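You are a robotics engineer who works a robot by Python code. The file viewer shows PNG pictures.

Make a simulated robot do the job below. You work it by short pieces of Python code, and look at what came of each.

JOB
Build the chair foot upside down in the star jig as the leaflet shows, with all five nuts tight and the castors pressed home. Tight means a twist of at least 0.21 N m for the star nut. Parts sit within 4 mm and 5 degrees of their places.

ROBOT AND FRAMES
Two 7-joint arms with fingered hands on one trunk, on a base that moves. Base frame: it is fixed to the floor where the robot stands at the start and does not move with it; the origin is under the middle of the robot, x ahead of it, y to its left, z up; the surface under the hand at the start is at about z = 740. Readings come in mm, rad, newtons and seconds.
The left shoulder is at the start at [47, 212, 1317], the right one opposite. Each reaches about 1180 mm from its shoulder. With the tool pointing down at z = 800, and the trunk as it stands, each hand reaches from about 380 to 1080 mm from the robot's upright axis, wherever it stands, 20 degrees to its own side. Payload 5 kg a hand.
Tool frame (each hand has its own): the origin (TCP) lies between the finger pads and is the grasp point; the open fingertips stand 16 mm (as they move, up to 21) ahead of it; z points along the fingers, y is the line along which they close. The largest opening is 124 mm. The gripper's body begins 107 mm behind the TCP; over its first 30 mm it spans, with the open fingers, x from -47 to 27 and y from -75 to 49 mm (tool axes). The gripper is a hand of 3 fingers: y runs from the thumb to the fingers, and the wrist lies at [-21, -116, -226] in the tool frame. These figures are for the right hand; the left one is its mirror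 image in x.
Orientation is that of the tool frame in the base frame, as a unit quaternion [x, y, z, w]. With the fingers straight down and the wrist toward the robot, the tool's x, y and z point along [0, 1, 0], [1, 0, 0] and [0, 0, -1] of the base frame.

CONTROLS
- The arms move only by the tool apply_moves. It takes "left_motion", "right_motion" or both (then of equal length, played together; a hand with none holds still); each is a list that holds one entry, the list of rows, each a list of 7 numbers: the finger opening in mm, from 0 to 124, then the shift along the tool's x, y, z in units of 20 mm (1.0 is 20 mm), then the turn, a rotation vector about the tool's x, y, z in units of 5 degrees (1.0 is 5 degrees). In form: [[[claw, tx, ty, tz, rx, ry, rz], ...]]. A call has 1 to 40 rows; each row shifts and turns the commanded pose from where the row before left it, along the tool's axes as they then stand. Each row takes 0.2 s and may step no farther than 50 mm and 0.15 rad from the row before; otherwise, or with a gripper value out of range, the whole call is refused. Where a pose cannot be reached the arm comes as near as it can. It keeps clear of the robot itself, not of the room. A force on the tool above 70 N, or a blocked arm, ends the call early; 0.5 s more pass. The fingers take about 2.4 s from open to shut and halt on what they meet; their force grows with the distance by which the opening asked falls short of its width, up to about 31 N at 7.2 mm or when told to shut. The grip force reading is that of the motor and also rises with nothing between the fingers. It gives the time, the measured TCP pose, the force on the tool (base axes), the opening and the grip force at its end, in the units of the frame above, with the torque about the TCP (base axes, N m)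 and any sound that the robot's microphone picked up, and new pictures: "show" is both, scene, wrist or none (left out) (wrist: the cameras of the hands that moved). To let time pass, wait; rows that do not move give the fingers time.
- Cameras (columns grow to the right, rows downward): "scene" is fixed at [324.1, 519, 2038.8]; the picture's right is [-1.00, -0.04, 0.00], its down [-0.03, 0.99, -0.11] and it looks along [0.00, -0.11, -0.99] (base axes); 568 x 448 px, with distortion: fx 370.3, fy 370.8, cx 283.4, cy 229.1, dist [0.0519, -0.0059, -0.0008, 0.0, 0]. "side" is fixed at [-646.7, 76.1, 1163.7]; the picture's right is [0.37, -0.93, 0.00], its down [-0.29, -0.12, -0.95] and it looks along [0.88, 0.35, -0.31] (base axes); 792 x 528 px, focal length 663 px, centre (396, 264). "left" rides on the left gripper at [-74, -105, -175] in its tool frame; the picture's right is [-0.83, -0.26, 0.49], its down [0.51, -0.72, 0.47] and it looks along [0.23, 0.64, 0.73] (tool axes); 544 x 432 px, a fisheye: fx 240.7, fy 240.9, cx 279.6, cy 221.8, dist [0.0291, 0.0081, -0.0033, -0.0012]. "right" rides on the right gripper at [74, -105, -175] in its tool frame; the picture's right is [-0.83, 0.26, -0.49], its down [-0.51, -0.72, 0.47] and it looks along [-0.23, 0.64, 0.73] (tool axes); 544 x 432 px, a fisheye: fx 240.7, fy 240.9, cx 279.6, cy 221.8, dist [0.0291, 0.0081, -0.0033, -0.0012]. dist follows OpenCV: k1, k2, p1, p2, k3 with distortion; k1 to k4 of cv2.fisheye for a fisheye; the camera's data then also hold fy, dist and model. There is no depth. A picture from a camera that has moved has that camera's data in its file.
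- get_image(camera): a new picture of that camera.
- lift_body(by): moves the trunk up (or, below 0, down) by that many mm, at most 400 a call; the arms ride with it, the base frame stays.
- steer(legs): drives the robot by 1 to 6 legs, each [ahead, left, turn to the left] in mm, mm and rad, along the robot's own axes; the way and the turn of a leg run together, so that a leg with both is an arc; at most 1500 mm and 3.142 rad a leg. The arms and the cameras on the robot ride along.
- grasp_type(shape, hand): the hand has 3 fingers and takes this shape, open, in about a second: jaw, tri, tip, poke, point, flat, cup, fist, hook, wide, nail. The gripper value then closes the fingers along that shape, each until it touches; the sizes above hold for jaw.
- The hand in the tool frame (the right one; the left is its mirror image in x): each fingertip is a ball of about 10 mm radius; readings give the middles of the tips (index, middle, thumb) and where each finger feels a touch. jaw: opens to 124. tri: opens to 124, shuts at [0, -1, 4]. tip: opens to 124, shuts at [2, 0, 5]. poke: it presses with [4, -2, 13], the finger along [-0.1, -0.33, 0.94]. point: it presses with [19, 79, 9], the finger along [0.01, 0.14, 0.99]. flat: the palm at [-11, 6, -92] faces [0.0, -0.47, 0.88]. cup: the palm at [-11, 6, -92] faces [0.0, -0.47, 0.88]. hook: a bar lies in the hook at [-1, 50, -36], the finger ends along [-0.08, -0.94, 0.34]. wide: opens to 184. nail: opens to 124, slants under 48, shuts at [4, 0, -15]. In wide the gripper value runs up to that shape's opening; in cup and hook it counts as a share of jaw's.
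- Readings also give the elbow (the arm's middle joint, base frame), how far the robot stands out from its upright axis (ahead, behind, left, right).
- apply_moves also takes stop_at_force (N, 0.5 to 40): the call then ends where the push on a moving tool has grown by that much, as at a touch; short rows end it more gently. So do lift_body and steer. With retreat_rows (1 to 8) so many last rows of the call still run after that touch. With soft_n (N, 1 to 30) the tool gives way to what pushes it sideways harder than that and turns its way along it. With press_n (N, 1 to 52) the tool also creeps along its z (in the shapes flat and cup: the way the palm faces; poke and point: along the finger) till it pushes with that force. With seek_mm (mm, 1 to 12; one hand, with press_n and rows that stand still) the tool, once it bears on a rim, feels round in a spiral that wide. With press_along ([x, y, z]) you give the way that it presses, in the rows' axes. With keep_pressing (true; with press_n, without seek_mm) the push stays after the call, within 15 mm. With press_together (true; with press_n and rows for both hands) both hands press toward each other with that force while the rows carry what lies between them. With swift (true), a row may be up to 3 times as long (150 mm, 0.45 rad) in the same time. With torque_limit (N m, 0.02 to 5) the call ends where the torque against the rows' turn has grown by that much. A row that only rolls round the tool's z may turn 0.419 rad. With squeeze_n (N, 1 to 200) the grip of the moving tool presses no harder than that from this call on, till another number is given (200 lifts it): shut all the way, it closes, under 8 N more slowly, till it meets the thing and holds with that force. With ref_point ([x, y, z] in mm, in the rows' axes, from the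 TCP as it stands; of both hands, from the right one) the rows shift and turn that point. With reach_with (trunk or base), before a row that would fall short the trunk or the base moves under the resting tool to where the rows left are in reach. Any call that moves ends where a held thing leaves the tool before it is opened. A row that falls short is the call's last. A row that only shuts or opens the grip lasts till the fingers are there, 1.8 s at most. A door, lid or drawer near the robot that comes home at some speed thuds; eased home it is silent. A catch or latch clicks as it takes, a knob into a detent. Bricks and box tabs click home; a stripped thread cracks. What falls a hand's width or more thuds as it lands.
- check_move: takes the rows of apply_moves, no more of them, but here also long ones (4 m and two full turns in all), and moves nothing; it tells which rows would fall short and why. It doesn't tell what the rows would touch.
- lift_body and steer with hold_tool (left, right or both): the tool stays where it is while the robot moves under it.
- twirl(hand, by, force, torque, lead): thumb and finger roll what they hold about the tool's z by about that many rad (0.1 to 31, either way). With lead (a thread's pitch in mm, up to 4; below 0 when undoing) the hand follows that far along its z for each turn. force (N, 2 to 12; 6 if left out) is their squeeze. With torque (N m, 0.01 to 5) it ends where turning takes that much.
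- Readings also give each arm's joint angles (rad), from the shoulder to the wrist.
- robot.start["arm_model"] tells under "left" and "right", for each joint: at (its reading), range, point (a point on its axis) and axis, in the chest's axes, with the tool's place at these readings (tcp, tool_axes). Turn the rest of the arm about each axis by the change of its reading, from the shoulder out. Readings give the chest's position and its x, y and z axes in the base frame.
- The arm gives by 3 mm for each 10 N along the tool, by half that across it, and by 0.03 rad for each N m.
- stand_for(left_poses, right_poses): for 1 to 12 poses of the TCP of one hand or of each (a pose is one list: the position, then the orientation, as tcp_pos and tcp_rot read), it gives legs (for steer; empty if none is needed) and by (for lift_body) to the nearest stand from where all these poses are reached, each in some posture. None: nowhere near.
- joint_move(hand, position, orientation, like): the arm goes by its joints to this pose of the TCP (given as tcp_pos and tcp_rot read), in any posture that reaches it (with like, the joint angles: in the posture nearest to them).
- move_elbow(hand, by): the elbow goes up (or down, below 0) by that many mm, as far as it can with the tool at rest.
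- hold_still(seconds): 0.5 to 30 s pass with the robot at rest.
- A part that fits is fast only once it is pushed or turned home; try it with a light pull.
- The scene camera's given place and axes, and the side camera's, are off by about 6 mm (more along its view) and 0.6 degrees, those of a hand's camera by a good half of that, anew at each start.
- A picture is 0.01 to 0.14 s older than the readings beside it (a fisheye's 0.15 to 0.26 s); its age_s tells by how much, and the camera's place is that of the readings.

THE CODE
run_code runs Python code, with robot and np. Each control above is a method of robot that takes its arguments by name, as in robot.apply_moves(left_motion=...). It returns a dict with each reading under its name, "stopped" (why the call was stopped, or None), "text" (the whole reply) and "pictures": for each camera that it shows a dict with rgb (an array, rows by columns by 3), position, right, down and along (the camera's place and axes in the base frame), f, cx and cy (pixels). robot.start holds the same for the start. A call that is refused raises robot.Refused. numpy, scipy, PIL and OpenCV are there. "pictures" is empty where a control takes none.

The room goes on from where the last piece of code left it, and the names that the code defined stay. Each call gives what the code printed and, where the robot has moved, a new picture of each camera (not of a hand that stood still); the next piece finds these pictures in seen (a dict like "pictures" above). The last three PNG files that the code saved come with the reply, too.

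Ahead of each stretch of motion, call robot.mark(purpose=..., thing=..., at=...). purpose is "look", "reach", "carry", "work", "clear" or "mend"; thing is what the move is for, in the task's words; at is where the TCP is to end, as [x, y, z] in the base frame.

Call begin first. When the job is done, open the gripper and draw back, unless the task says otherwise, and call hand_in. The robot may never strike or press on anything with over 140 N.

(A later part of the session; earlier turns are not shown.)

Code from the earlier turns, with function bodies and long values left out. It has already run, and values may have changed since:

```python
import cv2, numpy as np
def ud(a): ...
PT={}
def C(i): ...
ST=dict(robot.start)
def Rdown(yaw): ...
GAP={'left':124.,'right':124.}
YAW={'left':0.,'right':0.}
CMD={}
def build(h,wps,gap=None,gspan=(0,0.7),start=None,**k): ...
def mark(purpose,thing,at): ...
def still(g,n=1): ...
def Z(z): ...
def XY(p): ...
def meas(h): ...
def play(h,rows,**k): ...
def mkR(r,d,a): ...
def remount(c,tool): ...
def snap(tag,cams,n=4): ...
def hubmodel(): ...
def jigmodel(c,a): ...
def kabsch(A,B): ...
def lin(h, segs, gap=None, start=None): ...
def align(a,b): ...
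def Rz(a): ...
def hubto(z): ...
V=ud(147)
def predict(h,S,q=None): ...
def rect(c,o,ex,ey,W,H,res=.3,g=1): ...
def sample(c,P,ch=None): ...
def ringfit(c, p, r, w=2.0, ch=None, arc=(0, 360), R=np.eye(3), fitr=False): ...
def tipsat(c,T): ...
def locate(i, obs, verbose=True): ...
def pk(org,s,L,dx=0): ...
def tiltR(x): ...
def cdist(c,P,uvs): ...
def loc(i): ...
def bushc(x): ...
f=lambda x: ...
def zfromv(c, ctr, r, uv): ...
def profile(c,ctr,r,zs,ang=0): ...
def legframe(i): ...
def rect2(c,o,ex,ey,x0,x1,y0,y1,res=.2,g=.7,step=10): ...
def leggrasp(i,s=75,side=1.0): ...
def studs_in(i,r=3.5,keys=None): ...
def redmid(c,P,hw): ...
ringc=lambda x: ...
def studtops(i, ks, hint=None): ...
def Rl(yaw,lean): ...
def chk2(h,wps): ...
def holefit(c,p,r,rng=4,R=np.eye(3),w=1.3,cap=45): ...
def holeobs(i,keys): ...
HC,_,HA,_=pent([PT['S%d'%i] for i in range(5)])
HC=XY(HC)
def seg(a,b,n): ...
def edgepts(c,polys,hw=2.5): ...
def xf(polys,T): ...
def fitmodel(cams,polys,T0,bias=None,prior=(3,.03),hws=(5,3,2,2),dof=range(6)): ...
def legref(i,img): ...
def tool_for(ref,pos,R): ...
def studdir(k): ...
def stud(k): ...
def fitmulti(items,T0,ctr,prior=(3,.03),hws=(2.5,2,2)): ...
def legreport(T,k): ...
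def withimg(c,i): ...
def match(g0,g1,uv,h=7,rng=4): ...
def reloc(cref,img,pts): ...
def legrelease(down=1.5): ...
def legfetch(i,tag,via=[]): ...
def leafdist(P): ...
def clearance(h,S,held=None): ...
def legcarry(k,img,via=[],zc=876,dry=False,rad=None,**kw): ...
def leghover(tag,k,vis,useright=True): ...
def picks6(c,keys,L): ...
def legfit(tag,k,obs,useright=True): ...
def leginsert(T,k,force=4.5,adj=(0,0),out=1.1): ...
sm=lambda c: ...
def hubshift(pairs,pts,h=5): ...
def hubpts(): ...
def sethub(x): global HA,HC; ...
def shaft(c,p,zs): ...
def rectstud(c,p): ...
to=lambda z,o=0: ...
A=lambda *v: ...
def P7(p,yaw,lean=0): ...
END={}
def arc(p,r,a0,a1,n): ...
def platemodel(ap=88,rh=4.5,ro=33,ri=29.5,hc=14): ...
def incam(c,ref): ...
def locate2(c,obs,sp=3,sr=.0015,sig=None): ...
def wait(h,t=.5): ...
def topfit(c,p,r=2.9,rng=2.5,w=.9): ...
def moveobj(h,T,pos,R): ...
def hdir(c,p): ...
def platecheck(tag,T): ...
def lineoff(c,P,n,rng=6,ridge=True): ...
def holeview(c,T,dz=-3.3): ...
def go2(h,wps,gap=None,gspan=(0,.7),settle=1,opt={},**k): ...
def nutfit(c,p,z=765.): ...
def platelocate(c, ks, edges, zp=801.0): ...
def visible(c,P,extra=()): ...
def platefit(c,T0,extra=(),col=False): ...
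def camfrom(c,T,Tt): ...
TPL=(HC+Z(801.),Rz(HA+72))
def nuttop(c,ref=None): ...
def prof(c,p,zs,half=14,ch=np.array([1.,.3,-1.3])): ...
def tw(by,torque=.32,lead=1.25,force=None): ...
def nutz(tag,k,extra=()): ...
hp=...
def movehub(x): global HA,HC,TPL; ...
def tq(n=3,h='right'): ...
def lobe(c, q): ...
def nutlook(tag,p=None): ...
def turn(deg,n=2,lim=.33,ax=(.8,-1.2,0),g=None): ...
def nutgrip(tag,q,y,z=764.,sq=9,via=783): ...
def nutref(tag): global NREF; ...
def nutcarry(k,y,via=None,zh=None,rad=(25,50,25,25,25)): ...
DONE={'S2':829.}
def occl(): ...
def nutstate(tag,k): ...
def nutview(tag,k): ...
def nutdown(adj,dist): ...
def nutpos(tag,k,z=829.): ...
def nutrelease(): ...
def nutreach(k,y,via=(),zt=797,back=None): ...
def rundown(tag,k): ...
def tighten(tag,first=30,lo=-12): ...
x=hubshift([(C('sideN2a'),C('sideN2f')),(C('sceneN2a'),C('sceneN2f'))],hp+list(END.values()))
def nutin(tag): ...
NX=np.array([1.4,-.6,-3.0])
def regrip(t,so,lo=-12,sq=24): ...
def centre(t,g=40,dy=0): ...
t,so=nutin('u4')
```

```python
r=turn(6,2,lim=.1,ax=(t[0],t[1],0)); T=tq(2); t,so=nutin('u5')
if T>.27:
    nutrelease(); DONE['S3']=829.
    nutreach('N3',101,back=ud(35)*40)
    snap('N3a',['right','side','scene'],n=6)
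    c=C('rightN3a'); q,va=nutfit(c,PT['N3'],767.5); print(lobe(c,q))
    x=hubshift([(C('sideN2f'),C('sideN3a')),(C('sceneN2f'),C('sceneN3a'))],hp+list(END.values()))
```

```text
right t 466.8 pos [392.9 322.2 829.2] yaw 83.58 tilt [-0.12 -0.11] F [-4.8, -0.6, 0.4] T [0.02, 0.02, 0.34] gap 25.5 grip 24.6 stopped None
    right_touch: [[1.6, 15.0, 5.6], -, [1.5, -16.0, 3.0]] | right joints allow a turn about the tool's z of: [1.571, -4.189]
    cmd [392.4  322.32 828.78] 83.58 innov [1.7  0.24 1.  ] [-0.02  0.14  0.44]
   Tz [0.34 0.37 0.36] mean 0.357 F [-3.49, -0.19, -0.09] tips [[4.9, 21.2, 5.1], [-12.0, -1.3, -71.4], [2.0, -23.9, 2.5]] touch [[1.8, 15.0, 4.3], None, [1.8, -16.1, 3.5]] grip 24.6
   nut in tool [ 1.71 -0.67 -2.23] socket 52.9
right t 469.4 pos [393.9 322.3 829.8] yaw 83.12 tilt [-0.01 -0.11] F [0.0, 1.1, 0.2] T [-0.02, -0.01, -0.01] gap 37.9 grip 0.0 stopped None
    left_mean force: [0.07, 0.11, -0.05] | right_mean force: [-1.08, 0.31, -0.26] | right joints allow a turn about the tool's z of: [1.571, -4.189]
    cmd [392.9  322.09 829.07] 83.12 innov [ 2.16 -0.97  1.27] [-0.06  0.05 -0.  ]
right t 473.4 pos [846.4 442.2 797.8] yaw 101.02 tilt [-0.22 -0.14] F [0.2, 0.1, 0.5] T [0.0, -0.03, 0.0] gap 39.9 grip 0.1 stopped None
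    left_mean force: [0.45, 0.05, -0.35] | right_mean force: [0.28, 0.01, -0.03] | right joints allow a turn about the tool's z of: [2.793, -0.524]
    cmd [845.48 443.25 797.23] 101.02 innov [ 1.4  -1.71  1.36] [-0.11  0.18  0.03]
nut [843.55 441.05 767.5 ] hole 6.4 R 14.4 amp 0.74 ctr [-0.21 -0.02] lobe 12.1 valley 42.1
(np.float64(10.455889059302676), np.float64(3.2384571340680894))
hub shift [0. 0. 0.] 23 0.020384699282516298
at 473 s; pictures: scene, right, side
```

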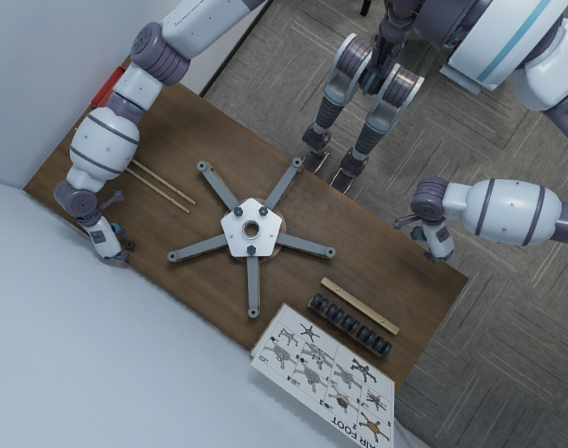

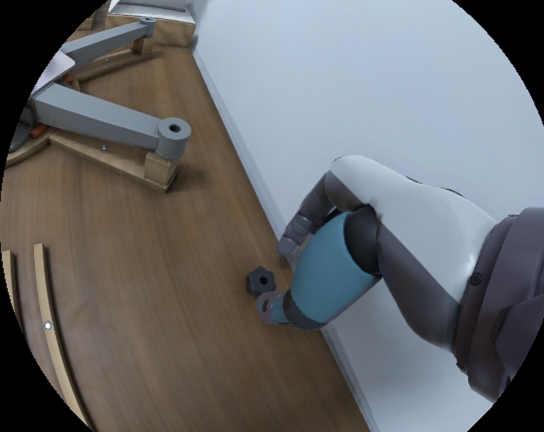

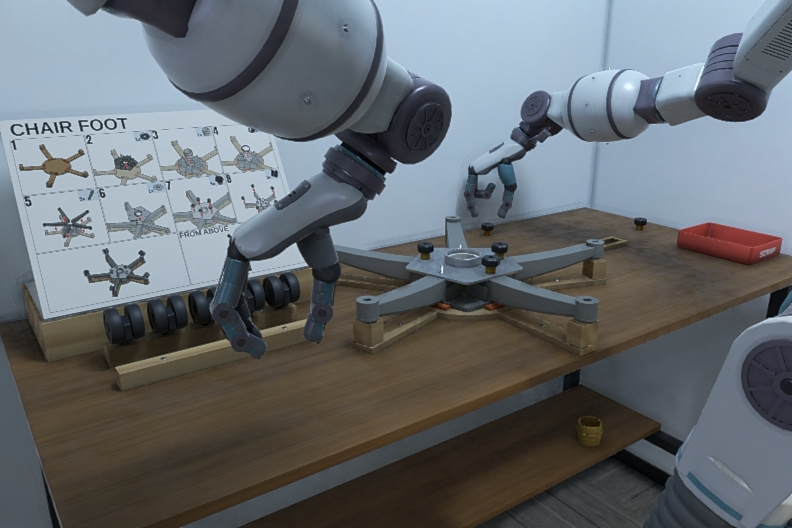

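```python
HCa,HAa=np.array([430.1,381.01,0]),21.6
def hubnow(tag):
    global HC,HA,TPL
    cur=(HC.copy(),HA); ENDa=[HCa+Rz(HAa-HA)@(p-HC) for p in END.values()]
    hpa=[HCa+Z(801)+ud(HAa+36+72*i)*104 for i in range(5)]+[HCa+Z(816)+ud(a)*31 for a in (100,190,280)]+ENDa
    HC=HCa.copy(); x=hubshift([(C('sideN1a'),C('side'+tag)),(C('sceneN1a'),C('scene'+tag))],hpa); HC=cur[0]
    new=HCa+[x[0],x[1],0]; d=[new[0]-HC[0],new[1]-HC[1],HAa+x[2]-HA]; print('change',np.round(d,2)); movehub(d); print(HC,HA)
hubnow('N3a')
q[:]=(q+PT['N3']*.3)/1.3
nutgrip('N3a',q,101)
c,q=nutref('N3b')
nutcarry('S1',101)
c2,q,b=nutview('N3c','S1')
```

```text
hub shift [ 0.53  1.04 -0.38] 24 0.11563407985619278
change [-0.32 -0.47 -0.42]
[430.63 382.05   0.  ] 21.21778901445273
right t 475.8 pos [844.4 443.1 764.9] yaw 101.02 tilt [-0.1  -0.13] F [-0.7, 0.2, -0.1] T [0.01, 0.0, -0.02] gap 25.0 grip 8.7 stopped None
    left_mean force: [-0.05, -0.11, -0.15] | right_mean force: [0.02, -0.04, 0.17] | right_touch: [[0.9, 15.4, 5.5], -, [0.1, -17.4, 3.2]] | right joints allow a turn about the tool's z of: [2.618, -0.349]
    cmd [844.33 443.2  764.47] 101.02 innov [ 1.39 -0.84  2.03] [-0.13  0.06  0.05]
[[2.2, 21.7, 5.8], [-12.2, -4.1, -65.6], [0.2, -25.6, 3.7]]
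in tool by height [ 0.62 -2.04 -2.24] by fingers [ 0.32 -1.6  -1.51]
{'hand': 227, 'arm': 362, 'wall': 4}
right t 479.1 pos [497.8 408.7 848.9] yaw 101.02 tilt [-0.1  -0.13] F [1.2, 0.3, -0.6] T [-0.02, 0.0, -0.01] gap 24.2 grip 9.2 stopped None
    left_mean force: [0.6, 0.12, -0.1] | right_mean force: [0.07, 0.14, -0.34] | right_touch: [[0.9, 13.9, 6.1], -, [0.9, -17.1, 3.5]] | right joints allow a turn about the tool's z of: [2.618, -3.316]
    cmd [495.7  408.61 848.08] 101.02 innov [ 2.44 -0.25  0.62] [-0.14  0.11  0.02]
fit n 95 med 0.12 d [-0.46 -0.66  2.65] [-0.03 -0.01 -0.14]
nut top z 847.3 axis [ 0.06 -0.02] moved in hand [-0.23  0.16  0.  ] bottom-stud [1.24 0.43 4.16]
hand says lateral 0.07
brass edges -6.25 8.75 mid 1.25 dia 15.0
at 479 s; pictures: scene, right, side, a.png
```

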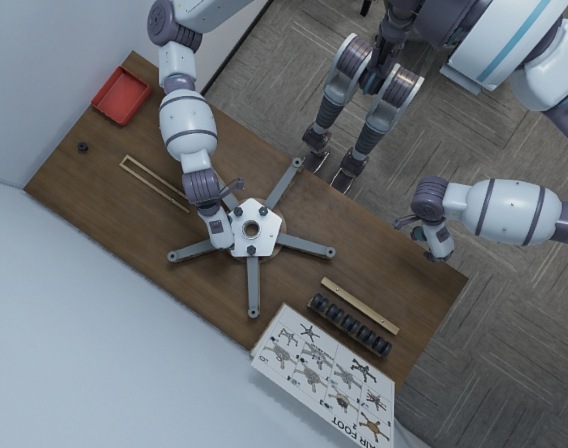

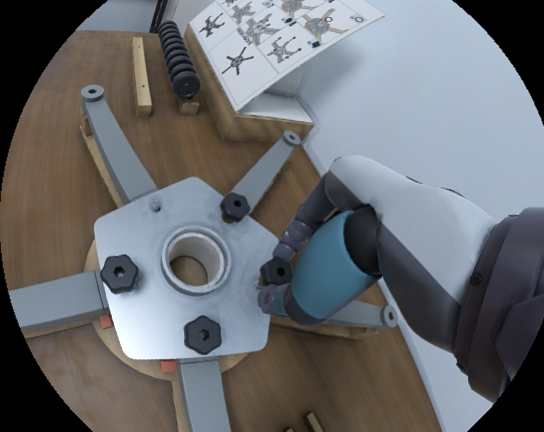

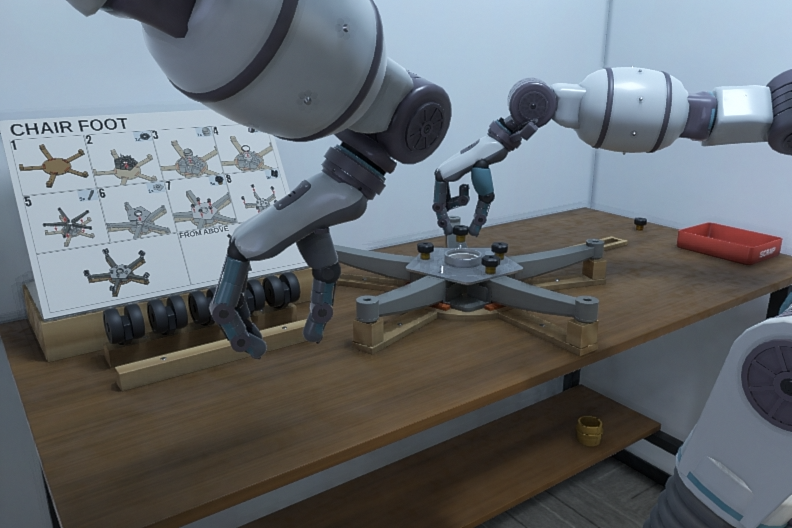

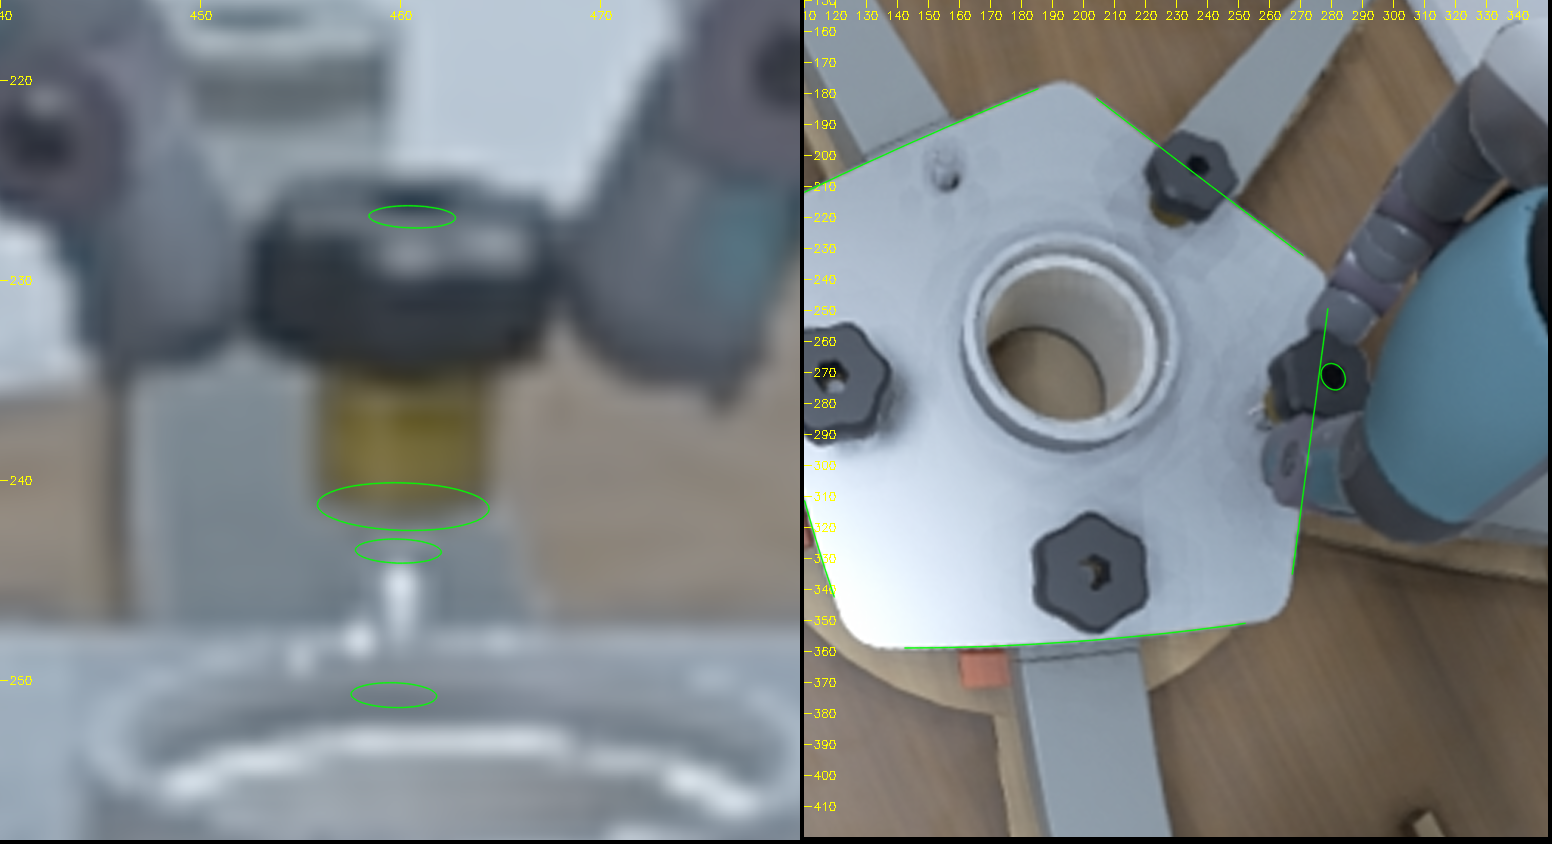

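```python
d=nutdown((-.9,.3),15.5)
wait('right'); snap('N3d',['right']); c2,q,b=nutstate('N3d','S1'); t,so=nutpos('N3d','S1',834.3)
```

```text
right t 480.9 pos [496.  408.8 841.6] yaw 101.02 tilt [-0.09 -0.24] F [-0.5, -0.2, 0.0] T [-0.02, 0.01, 0.01] gap 24.3 grip 9.3 stopped stopped in row 6 (right hand): the force on the tool changed by as much as was asked; the commanded pose now lies on the row's line, as far along as the tool got
    right_touch: [[1.1, 13.9, 5.0], -, [0.8, -16.7, 3.6]] | right joints allow a turn about the tool's z of: [2.618, -3.316] | stopped in row 6 (right hand): the force on the tool changed by as much as was asked; the commanded pose now lies on the row's line, as far along as the tool got
    cmd [495.7  408.55 841.38] 101.02 innov [ 0.9  -0.36  8.8 ] [-0.25  0.07  0.02]
went down 7.159603802465767
wait: pose [495.9 409.  841.6] meas [495.65 408.73 841.38] cmd [495.68 408.64 841.38] F [0.68, -0.93, -0.39]
fit n 95 med 0.12 d [ 0.57 -0.84  2.06] [-0.14 -0.02 -0.18]
nut top z 840.8 axis [0.08 0.  ] moved in hand [-0.13 -0.04  0.  ] bottom-stud [-0.94  1.08 -2.26]
fit n 95 med 0.12 d [ 0.57 -0.84  2.06] [-0.14 -0.02 -0.18]
nut top in tool [-0.84 -0.18  5.05] resid [0.81 5.24 0.  ] socket 10.6
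at 481 s; pictures: scene, right, side
```

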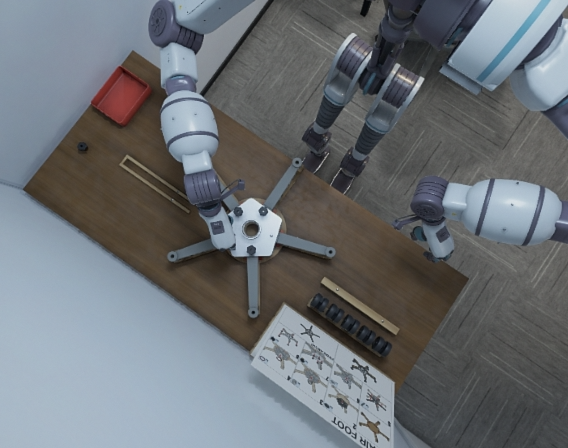

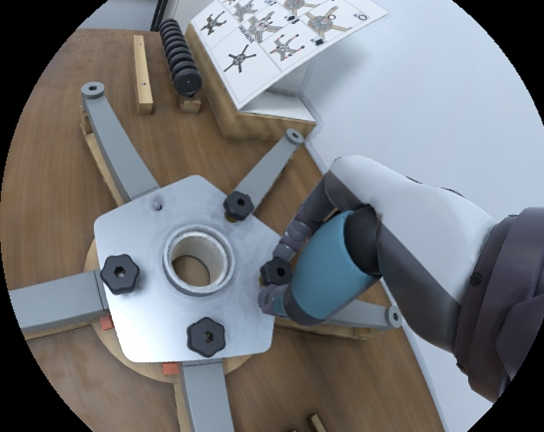

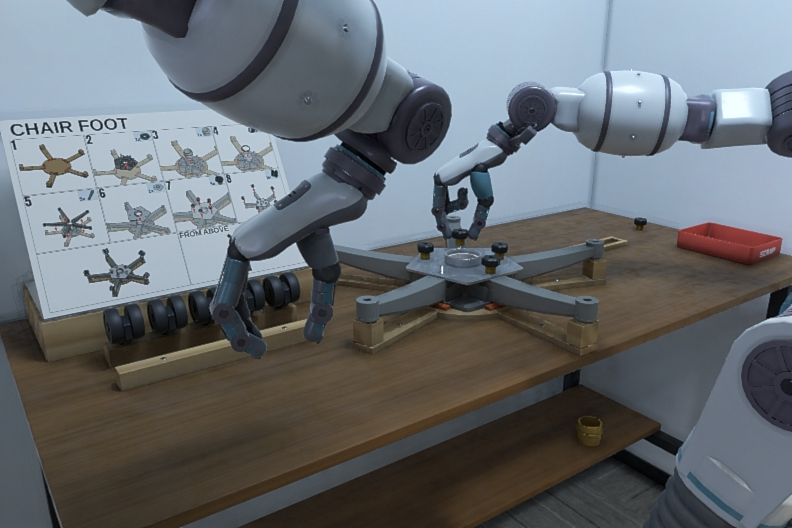

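```python
p,R=CMD['right']; z0=meas('right')[0][2]; q=p+[1.1,-.3,0]
play('right',lin('right',[(q+Z(.5),R,1),(q-Z(10),R,6)]),stop_at_force=3); print('went down',z0-meas('right')[0][2])
wait('right'); snap('N3e',['right']); c2,q,b=nutstate('N3e','S1'); t,so=nutpos('N3e','S1',834.3)
```

```text
right t 483.6 pos [494.8 408.  834. ] yaw 101.02 tilt [-0.1  -0.13] F [-0.4, -0.7, 0.4] T [0.04, 0.0, 0.0] gap 25.2 grip 8.6 stopped stopped in row 7 (right hand): the force on the tool changed by as much as was asked; the commanded pose now lies on the row's line, as far along as the tool got
    right_touch: [[-0.4, 13.9, 5.5], -, [0.8, -17.0, 3.5]] | right joints allow a turn about the tool's z of: [2.618, -3.316] | stopped in row 7 (right hand): the force on the tool changed by as much as was asked; the commanded pose now lies on the row's line, as far along as the tool got
    cmd [495.07 408.13 834.26] 101.02 innov [-1.71 -0.21  2.87] [0.1  0.01 0.05]
went down 7.126378016196668
wait: pose [494.8 408.1 834. ] meas [495.09 408.23 834.29] cmd [495.08 408.18 834.27] F [-0.69, -0.54, 0.47]
fit n 93 med 0.12 d [-0.03 -0.61  1.98] [-0.07  0.03 -0.11]
nut top z 833.7 axis [ 0.02 -0.06] moved in hand [0.17 0.02 0.  ] bottom-stud [-0.53  0.42 -9.37]
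fit n 93 med 0.12 d [-0.03 -0.61  1.98] [-0.07  0.03 -0.11]
nut top in tool [ 0.37 -1.95 -1.93] resid [-0.85 -0.12  0.  ] socket 11.3
at 484 s; pictures: scene, right, side
```

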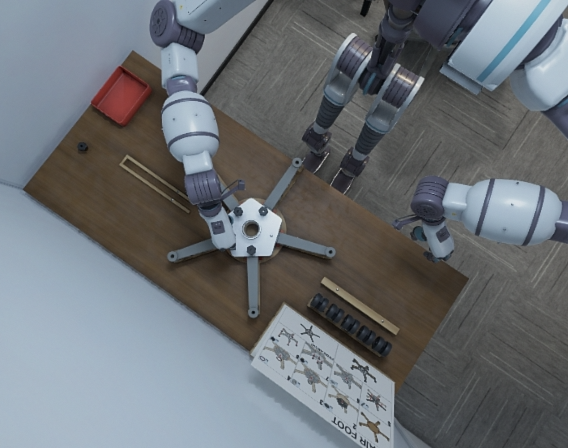

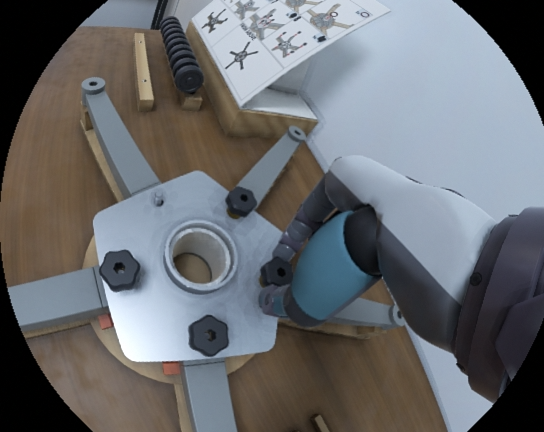

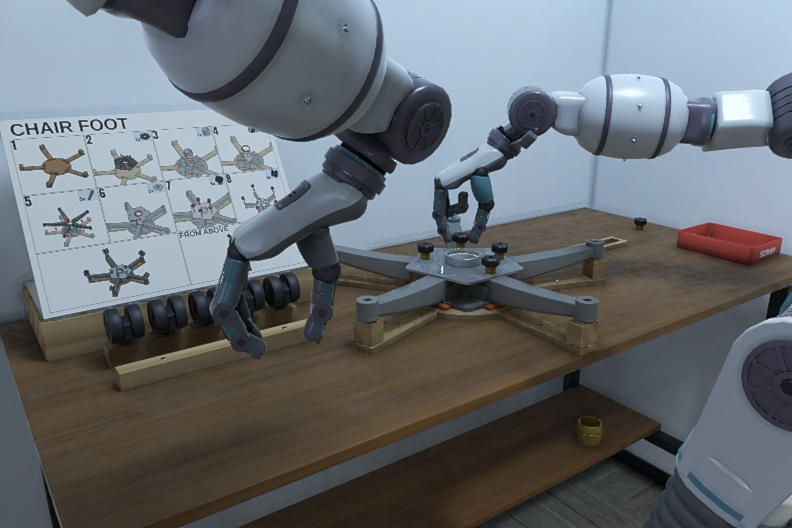

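```python
mark('work','star nut',CMD['right'][0]-Z(5))
r=tw(19,torque=.08,lead=1.9)
t,so=nutin('v0'); c2,z=nutz('v0','S1',occl()); print('yaw-socket',(YAW['right']-so)%60)
```

```text
right t 541.5 pos [493.3 408.4 827.7] yaw 101.02 tilt [-0.1  -0.13] F [-0.3, 0.1, -0.3] T [0.05, 0.01, -0.04] gap 28.0 grip 0.1 stopped the twist at the wrist rose to the torque asked for
    fingers rolled: 18.937 | strokes: 29 | stopped: the twist at the wrist rose to the torque asked for
[[12.0, 22.8, 5.0], [-13.4, -3.8, -62.0], [-10.0, -26.9, 2.9]]
   nut in tool [ 1.09 -2.81 -3.59] socket 0.2
fit n 91 med 0.12 d [-0.77 -1.06  1.88] [-0.04  0.01 -0.14]
nut top z 828.75 resid [-0.4  0.3  0. ] 6.0
yaw-socket 40.83429885219675
at 542 s; pictures: scene, right, side
```

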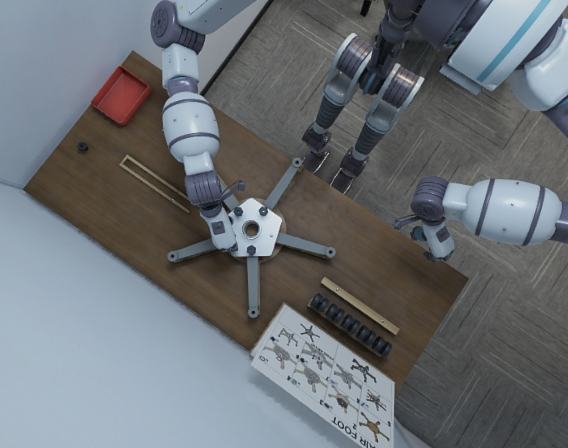

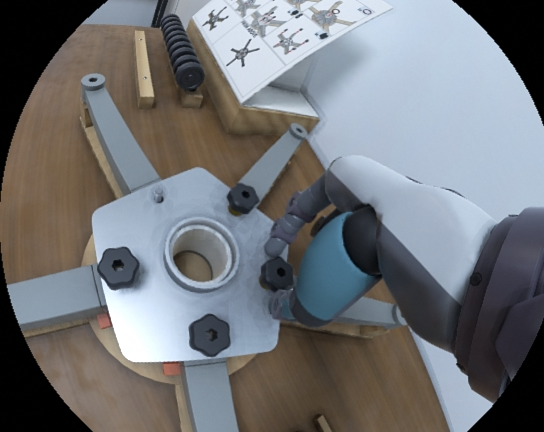

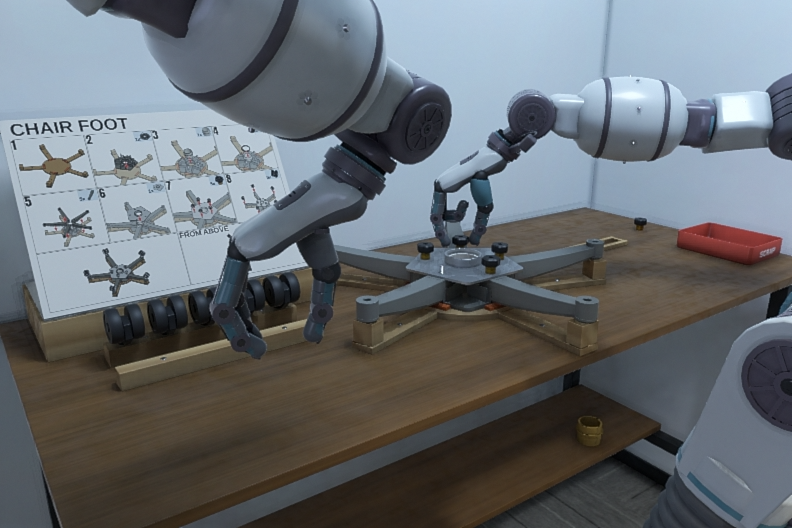

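```python
NX=np.array([1.3,-1.2,-3.2])
def finish(t,so,tag):
    dy=(so+36-YAW['right']+14)%60-14
    if abs(dy)<=12: dy=0
    p,R=CMD['right']; o=p+R@t; R_=Rdown(YAW['right']+dy); tg=o-R_@NX; print('turn back by',dy,'shift',tg-p)
    if dy==0: tg=p+(tg-p)*.8
    play('right',lin('right',[(tg,R_,max(1,int(np.ceil(abs(dy)/8))))],gap=38)+still(38,2)); print(ST['right_fingertips'])
    t,so=nutin(tag+'1')
    if abs(t[0]-1.3)>1.3: print('not centred'); return None
    play('right',still(0,2),squeeze_n=25); t,so=nutin(tag+'2')
    r=turn(30,6,lim=.3,ax=(t[0],t[1],0)); T=tq(2); t,so=nutin(tag+'3'); return T,t
res=finish(t,so,'v')
```

```text
turn back by 0 shift [ 0.52 -1.53  0.4 ]
right t 542.4 pos [495.5 409.4 828.5] yaw 101.02 tilt [-0.26  0.32] F [0.4, 0.2, -0.1] T [-0.02, 0.01, 0.01] gap 35.3 grip 0.1 stopped None
    left_mean force: [-0.11, 0.49, -0.16] | right_mean force: [0.37, -0.27, 0.07] | right joints allow a turn about the tool's z of: [2.618, -3.316]
    cmd [495.09 407.78 828.45] 101.02 innov [0.53 1.67 0.27] [0.32 0.2  0.03]
[[0.7, 27.7, 5.3], [-13.0, -4.2, -57.3], [0.5, -30.0, 3.5]]
   nut in tool [ 0.81 -1.66 -3.09] socket 0.9
right t 543.9 pos [495.3 409.8 828.1] yaw 101.14 tilt [-0.02  0.23] F [-1.0, 1.0, -1.2] T [-0.01, -0.02, 0.11] gap 22.4 grip 25.0 stopped None
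    left_mean force: [-0.02, -0.03, 0.13] | right_mean force: [0.02, 0.5, 0.01] | right_touch: [[0.6, 12.4, 5.1], -, [1.4, -16.4, 3.6]] | right joints allow a turn about the tool's z of: [2.618, -3.316]
    cmd [495.2  408.17 828.3 ] 101.14 innov [ 0.31  1.09 -0.44] [0.09 0.   0.08]
   nut in tool [ 1.28 -2.16 -3.46] socket 0.1
right t 545.5 pos [495.1 406.7 827. ] yaw 71.24 tilt [-0.21  0.15] F [-4.0, 0.7, 1.4] T [-0.01, 0.06, 0.29] gap 21.5 grip 24.8 stopped None
    right_touch: [[0.1, 12.6, 5.0], -, [0.8, -16.8, 3.2]] | right joints allow a turn about the tool's z of: [2.094, -3.84]
    cmd [496.34 407.42 827.99] 71.24 innov [ 0.37 -0.07 -1.58] [0.04 0.19 0.26]
   Tz [0.29 0.27 0.28] mean 0.280 F [-3.42, -0.08, 2.3] tips [[3.6, 19.0, 4.7], [-12.7, -2.9, -71.4], [-2.3, -23.8, 2.8]] touch [[-0.4, 12.8, 5.4], None, [0.9, -17.2, 2.7]] grip 25.1
   nut in tool [ 0.58 -2.72 -3.72] socket 36.2
at 547 s; pictures: scene, right, side
```

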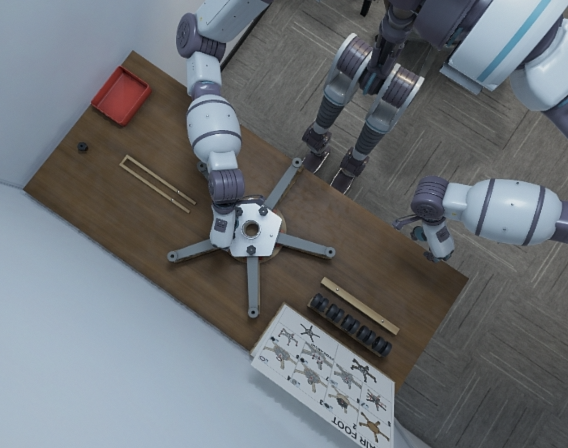

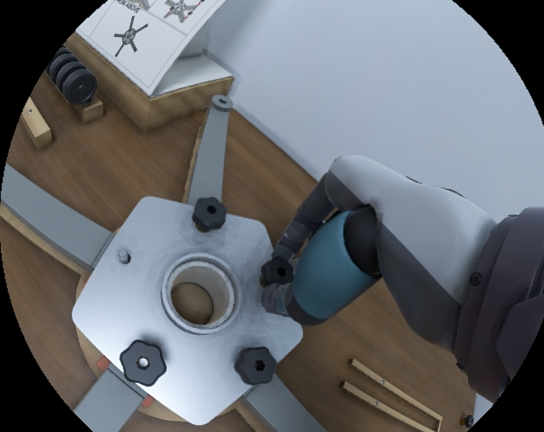

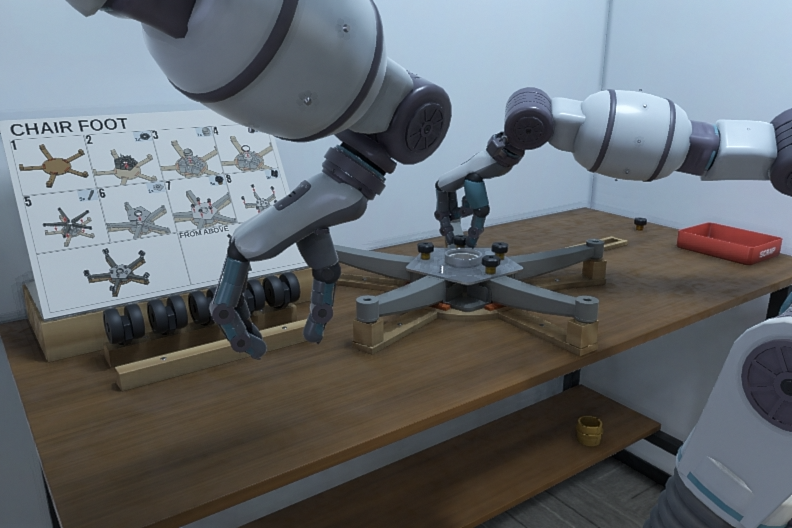

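```python
T,t=res
r=turn(6,2,lim=.1,ax=(t[0],t[1],0)); T=tq(2); t,so=nutin('v5')
if T>.27:
    nutrelease(); DONE['S1']=829.
    p=CMD['right'][0]; rows,S=build('right',[(XY(p)+Z(872),YAW['right']),(XY(PT['N4'])+Z(862),34),(XY(PT['N4'])+Z(797),34)])
    print('elbow v min',min(e[1]@V for e in predict('right',S)))
    nutreach('N4',34)
    print(ST['right_elbow'],ST['stands out'])
    snap('N4a',['right','side','scene'],n=6)
    c=C('rightN4a'); q,va=nutfit(c,PT['N4'],767.5); print(lobe(c,q))
    hubnow('N4a')
```

```text
right t 547.3 pos [496.6 407.9 829.1] yaw 65.63 tilt [-0.04  0.36] F [-1.2, -0.8, -0.3] T [0.0, 0.0, 0.35] gap 21.5 grip 25.0 stopped None
    right_touch: [[-0.4, 13.5, 4.5], -, [1.3, -16.6, 3.2]] | right joints allow a turn about the tool's z of: [1.92, -4.014]
    cmd [496.47 407.31 828.26] 65.63 innov [-0.41  0.18  0.97] [0.13 0.05 0.59]
   Tz [0.35 0.29 0.3 ] mean 0.313 F [-1.0, -0.84, -0.08] tips [[1.8, 18.7, 5.0], [-12.7, -2.9, -71.4], [-0.8, -23.5, 3.8]] touch [[0.0, 12.8, 6.2], None, [1.7, -17.4, 3.0]] grip 25.2
   nut in tool [ 0.99 -2.16 -2.93] socket 28.6
right t 550.0 pos [496.4 407.8 827.3] yaw 64.93 tilt [0.19 0.31] F [-0.7, -0.5, 0.9] T [-0.02, -0.03, 0.0] gap 38.7 grip 0.1 stopped None
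    left_mean force: [-0.05, 0.04, -0.12] | right_mean force: [-0.47, 0.07, 0.1] | right joints allow a turn about the tool's z of: [1.92, -4.014]
    cmd [496.57 407.26 828.04] 64.93 innov [ 0.42 -0.19 -0.9 ] [ 0.05 -0.22 -0.12]
elbow v min -738.8247240836588
right t 554.8 pos [1036.6  106.7  797.5] yaw 33.95 tilt [-0.09  0.31] F [-0.4, -0.7, 0.0] T [-0.03, -0.03, -0.01] gap 40.5 grip 0.0 stopped None
    left_mean force: [-0.52, -0.69, 0.54] | right_mean force: [0.51, 0.13, 0.33] | right joints allow a turn about the tool's z of: [2.269, -1.396]
    cmd [1034.15  107.29  797.32] 33.95 innov [ 2.14 -1.23  1.28] [ 0.25  0.04 -0.04]
[660.4, -291.3, 1138.2] [711.0, 260.0, 760.0, 767.0]
nut [1030.2   108.39  767.5 ] hole 6.1 R 14.6 amp 0.78 ctr [-0.37 -0.09] lobe 3.0 valley 33.0
(np.float64(4.4615377109080105), np.float64(3.491908009874474))
hub shift [ 0.7   0.65 -0.35] 24 0.07608205960923442
change [ 0.17 -0.38  0.03]
[430.8  381.66   0.  ] 21.245510253046483
at 555 s; pictures: scene, right, side
```

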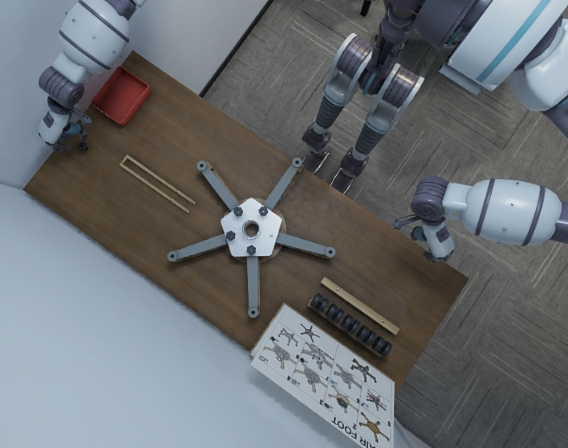

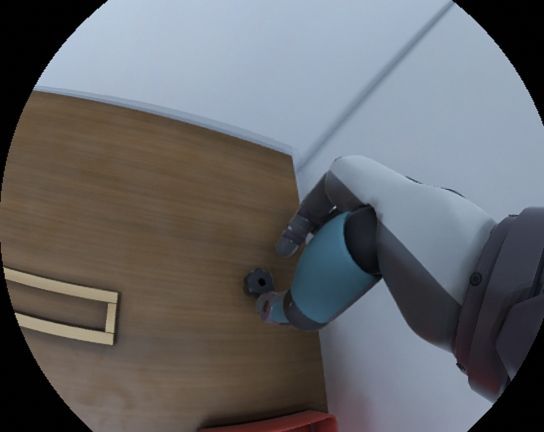

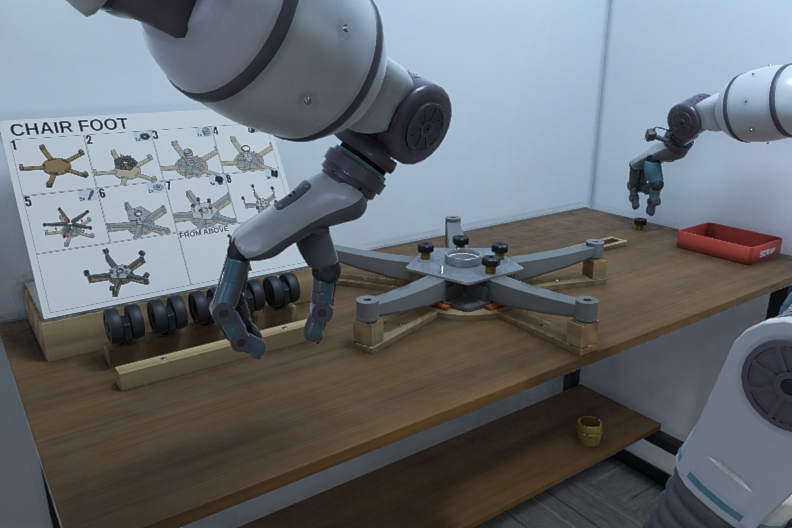

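```python
nutgrip('N4a',q+[1.4,-.7,0],33.5)
c,q=nutref('N4b')
nutcarry('S4',88)
c2,q,b=nutview('N4c','S4'); print(meas('right')[0]-CMD['right'][0])
```

```text
right t 557.2 pos [1033.6  106.9  764. ] yaw 33.38 tilt [-0.05  0.16] F [-0.8, 0.4, 0.3] T [-0.01, 0.03, -0.02] gap 25.1 grip 9.0 stopped None
    left_mean force: [-0.15, 0.21, -0.07] | right_mean force: [-0.18, -0.07, 0.23] | right_touch: [[2.4, 14.8, 5.1], -, [2.4, -16.9, 2.8]] | right joints allow a turn about the tool's z of: [2.094, -1.222]
    cmd [1032.63  107.53  764.1 ] 33.38 innov [ 1.25 -1.35  0.52] [ 0.18 -0.   -0.13]
[[1.9, 22.3, 4.5], [-13.6, -3.8, -64.4], [-0.1, -24.8, 3.2]]
in tool by height [ 1.81 -1.08 -3.19] by fingers [ 2.16 -1.6  -4.05]
{'hand': 171, 'arm': 335, 'wall': 51}
right t 562.3 pos [365.7 401.6 844.7] yaw 87.94 tilt [-0.12 -0.11] F [0.7, 0.8, -1.1] T [-0.01, 0.0, -0.02] gap 25.0 grip 9.0 stopped None
    left_mean force: [-0.01, -0.07, 0.14] | right_mean force: [-0.04, -0.05, -0.04] | right_touch: [[2.8, 13.4, 4.6], -, [2.4, -16.9, 4.0]] | right joints allow a turn about the tool's z of: [2.094, -3.84]
    cmd [364.39 400.5  846.07] 87.94 innov [-0.01  1.03 -0.76] [-0.01  0.15 -0.07]
fit n 56 med 0.12 d [-0.1  -1.15  3.84] [ 0.   -0.   -0.22]
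nut top z 845.3 axis [-0.02  0.07] moved in hand [-0.28 -0.25  0.  ] bottom-stud [-0.45  1.4   2.24]
hand says lateral 1.47
brass edges -6.25 9.0 mid 1.375 dia 15.25
[-0.06  0.7  -0.65]
at 562 s; pictures: scene, right, side, a.png
```

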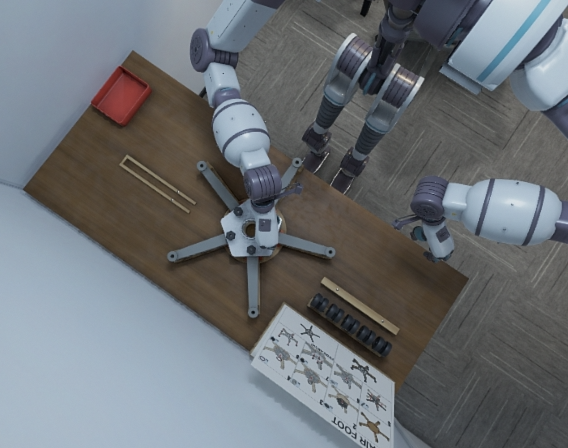

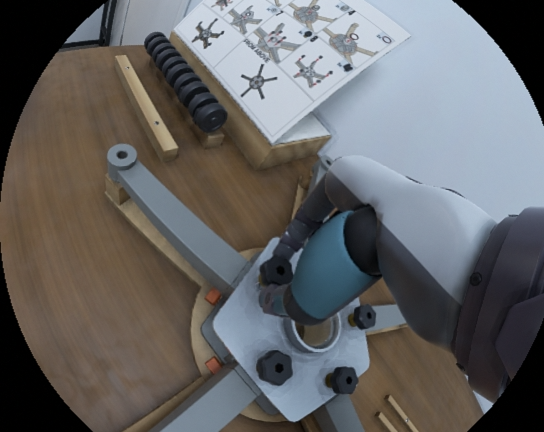

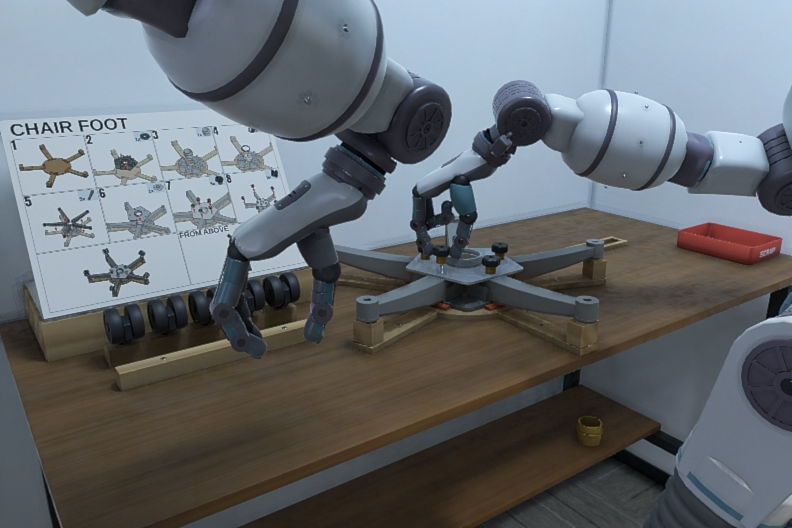

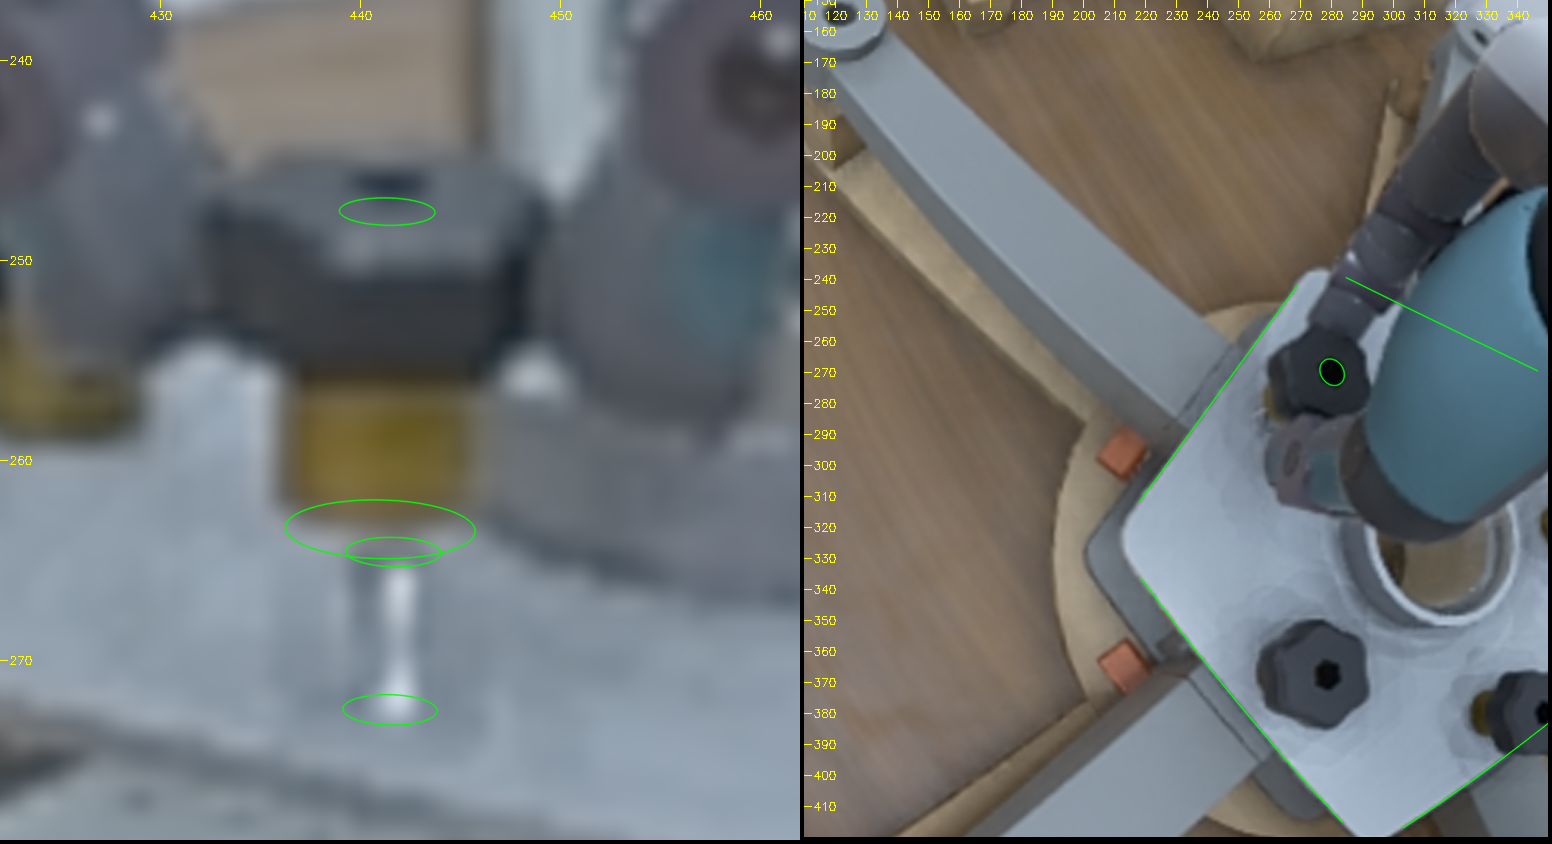

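```python
d=nutdown((1.0,-.85),15)
wait('right'); snap('N4d',['right']); c2,q,b=nutstate('N4d','S4'); t,so=nutpos('N4d','S4',834.3)
```

```text
right t 564.3 pos [365.3 399.8 831.8] yaw 87.94 tilt [-0.12 -0.11] F [0.1, 1.0, -0.8] T [0.0, 0.01, -0.01] gap 24.9 grip 9.4 stopped stopped in row 7 (right hand): the force on the tool changed by as much as was asked; the commanded pose now lies on the row's line, as far along as the tool got
    right_touch: [[2.7, 14.2, 4.9], -, [3.2, -17.2, 3.6]] | right joints allow a turn about the tool's z of: [2.094, -3.84] | stopped in row 7 (right hand): the force on the tool changed by as much as was asked; the commanded pose now lies on the row's line, as far along as the tool got
    cmd [365.01 399.73 832.74] 87.94 innov [-0.38  0.08  1.66] [-0.03  0.09 -0.08]
went down 12.683655024252403
wait: pose [365.3 399.8 831.8] meas [365.01 399.73 832.74] cmd [365.01 399.73 832.74] F [-0.37, -0.13, -0.5]
fit n 48 med 0.11 d [ 0.09 -1.32  3.1 ] [ 0.   -0.01 -0.28]
nut top z 833.0 axis [-0.02  0.11] moved in hand [-0.82 -0.45  0.  ] bottom-stud [ -0.49  -0.01 -10.07]
fit n 48 med 0.11 d [ 0.09 -1.32  3.1 ] [ 0.   -0.01 -0.28]
nut top in tool [ 2.65 -2.16 -4.65] resid [-1.17 -0.86  0.  ] socket 58.0
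at 565 s; pictures: scene, right, side
```

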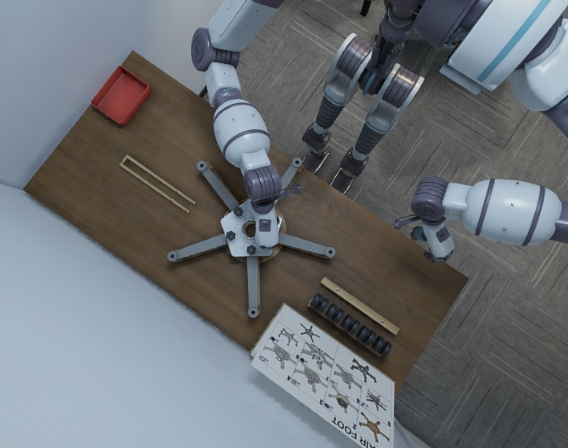

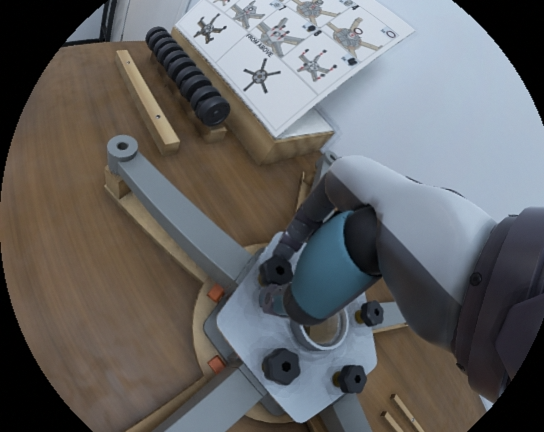

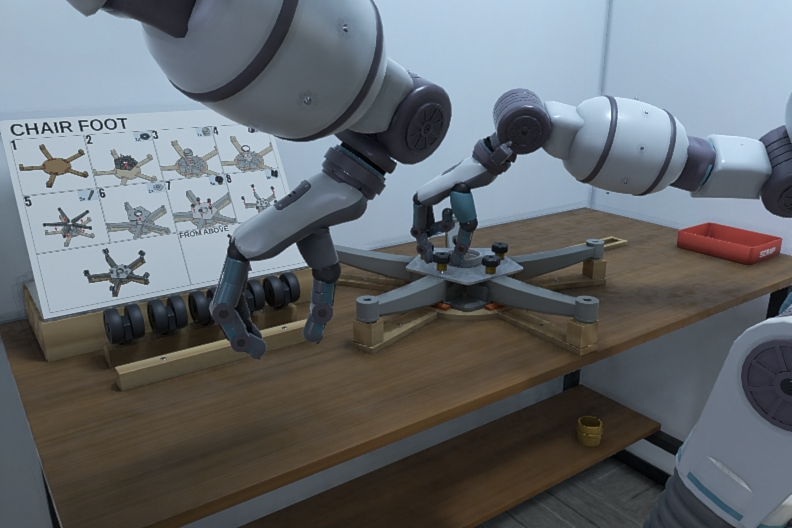

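```python
mark('work','star nut',CMD['right'][0]-Z(5))
r=tw(19.5,torque=.08,lead=1.5)
t,so=nutin('w0'); c2,z=nutz('w0','S4',occl()); print('yaw-socket',(YAW['right']-so)%60)
```

```text
right t 618.3 pos [366.3 400.6 828.9] yaw 87.94 tilt [-0.12 -0.11] F [0.3, 0.0, 0.5] T [-0.03, 0.0, -0.02] gap 33.9 grip 0.1 stopped the twist at the wrist rose to the torque asked for
    fingers rolled: 18.361 | strokes: 27 | stopped: the twist at the wrist rose to the torque asked for
[[2.3, 27.0, 6.0], [-12.6, -3.5, -60.9], [-0.2, -30.4, 2.5]]
   nut in tool [ 5.86 -4.64 -1.97] socket 46.6
fit n 46 med 0.12 d [-3.19 -3.04  3.78] [-0.01 -0.04 -0.02]
nut top z 828.0 resid [-0.22  0.22  0.  ] 5.6
yaw-socket 41.30839755589594
at 618 s; pictures: scene, right, side
```

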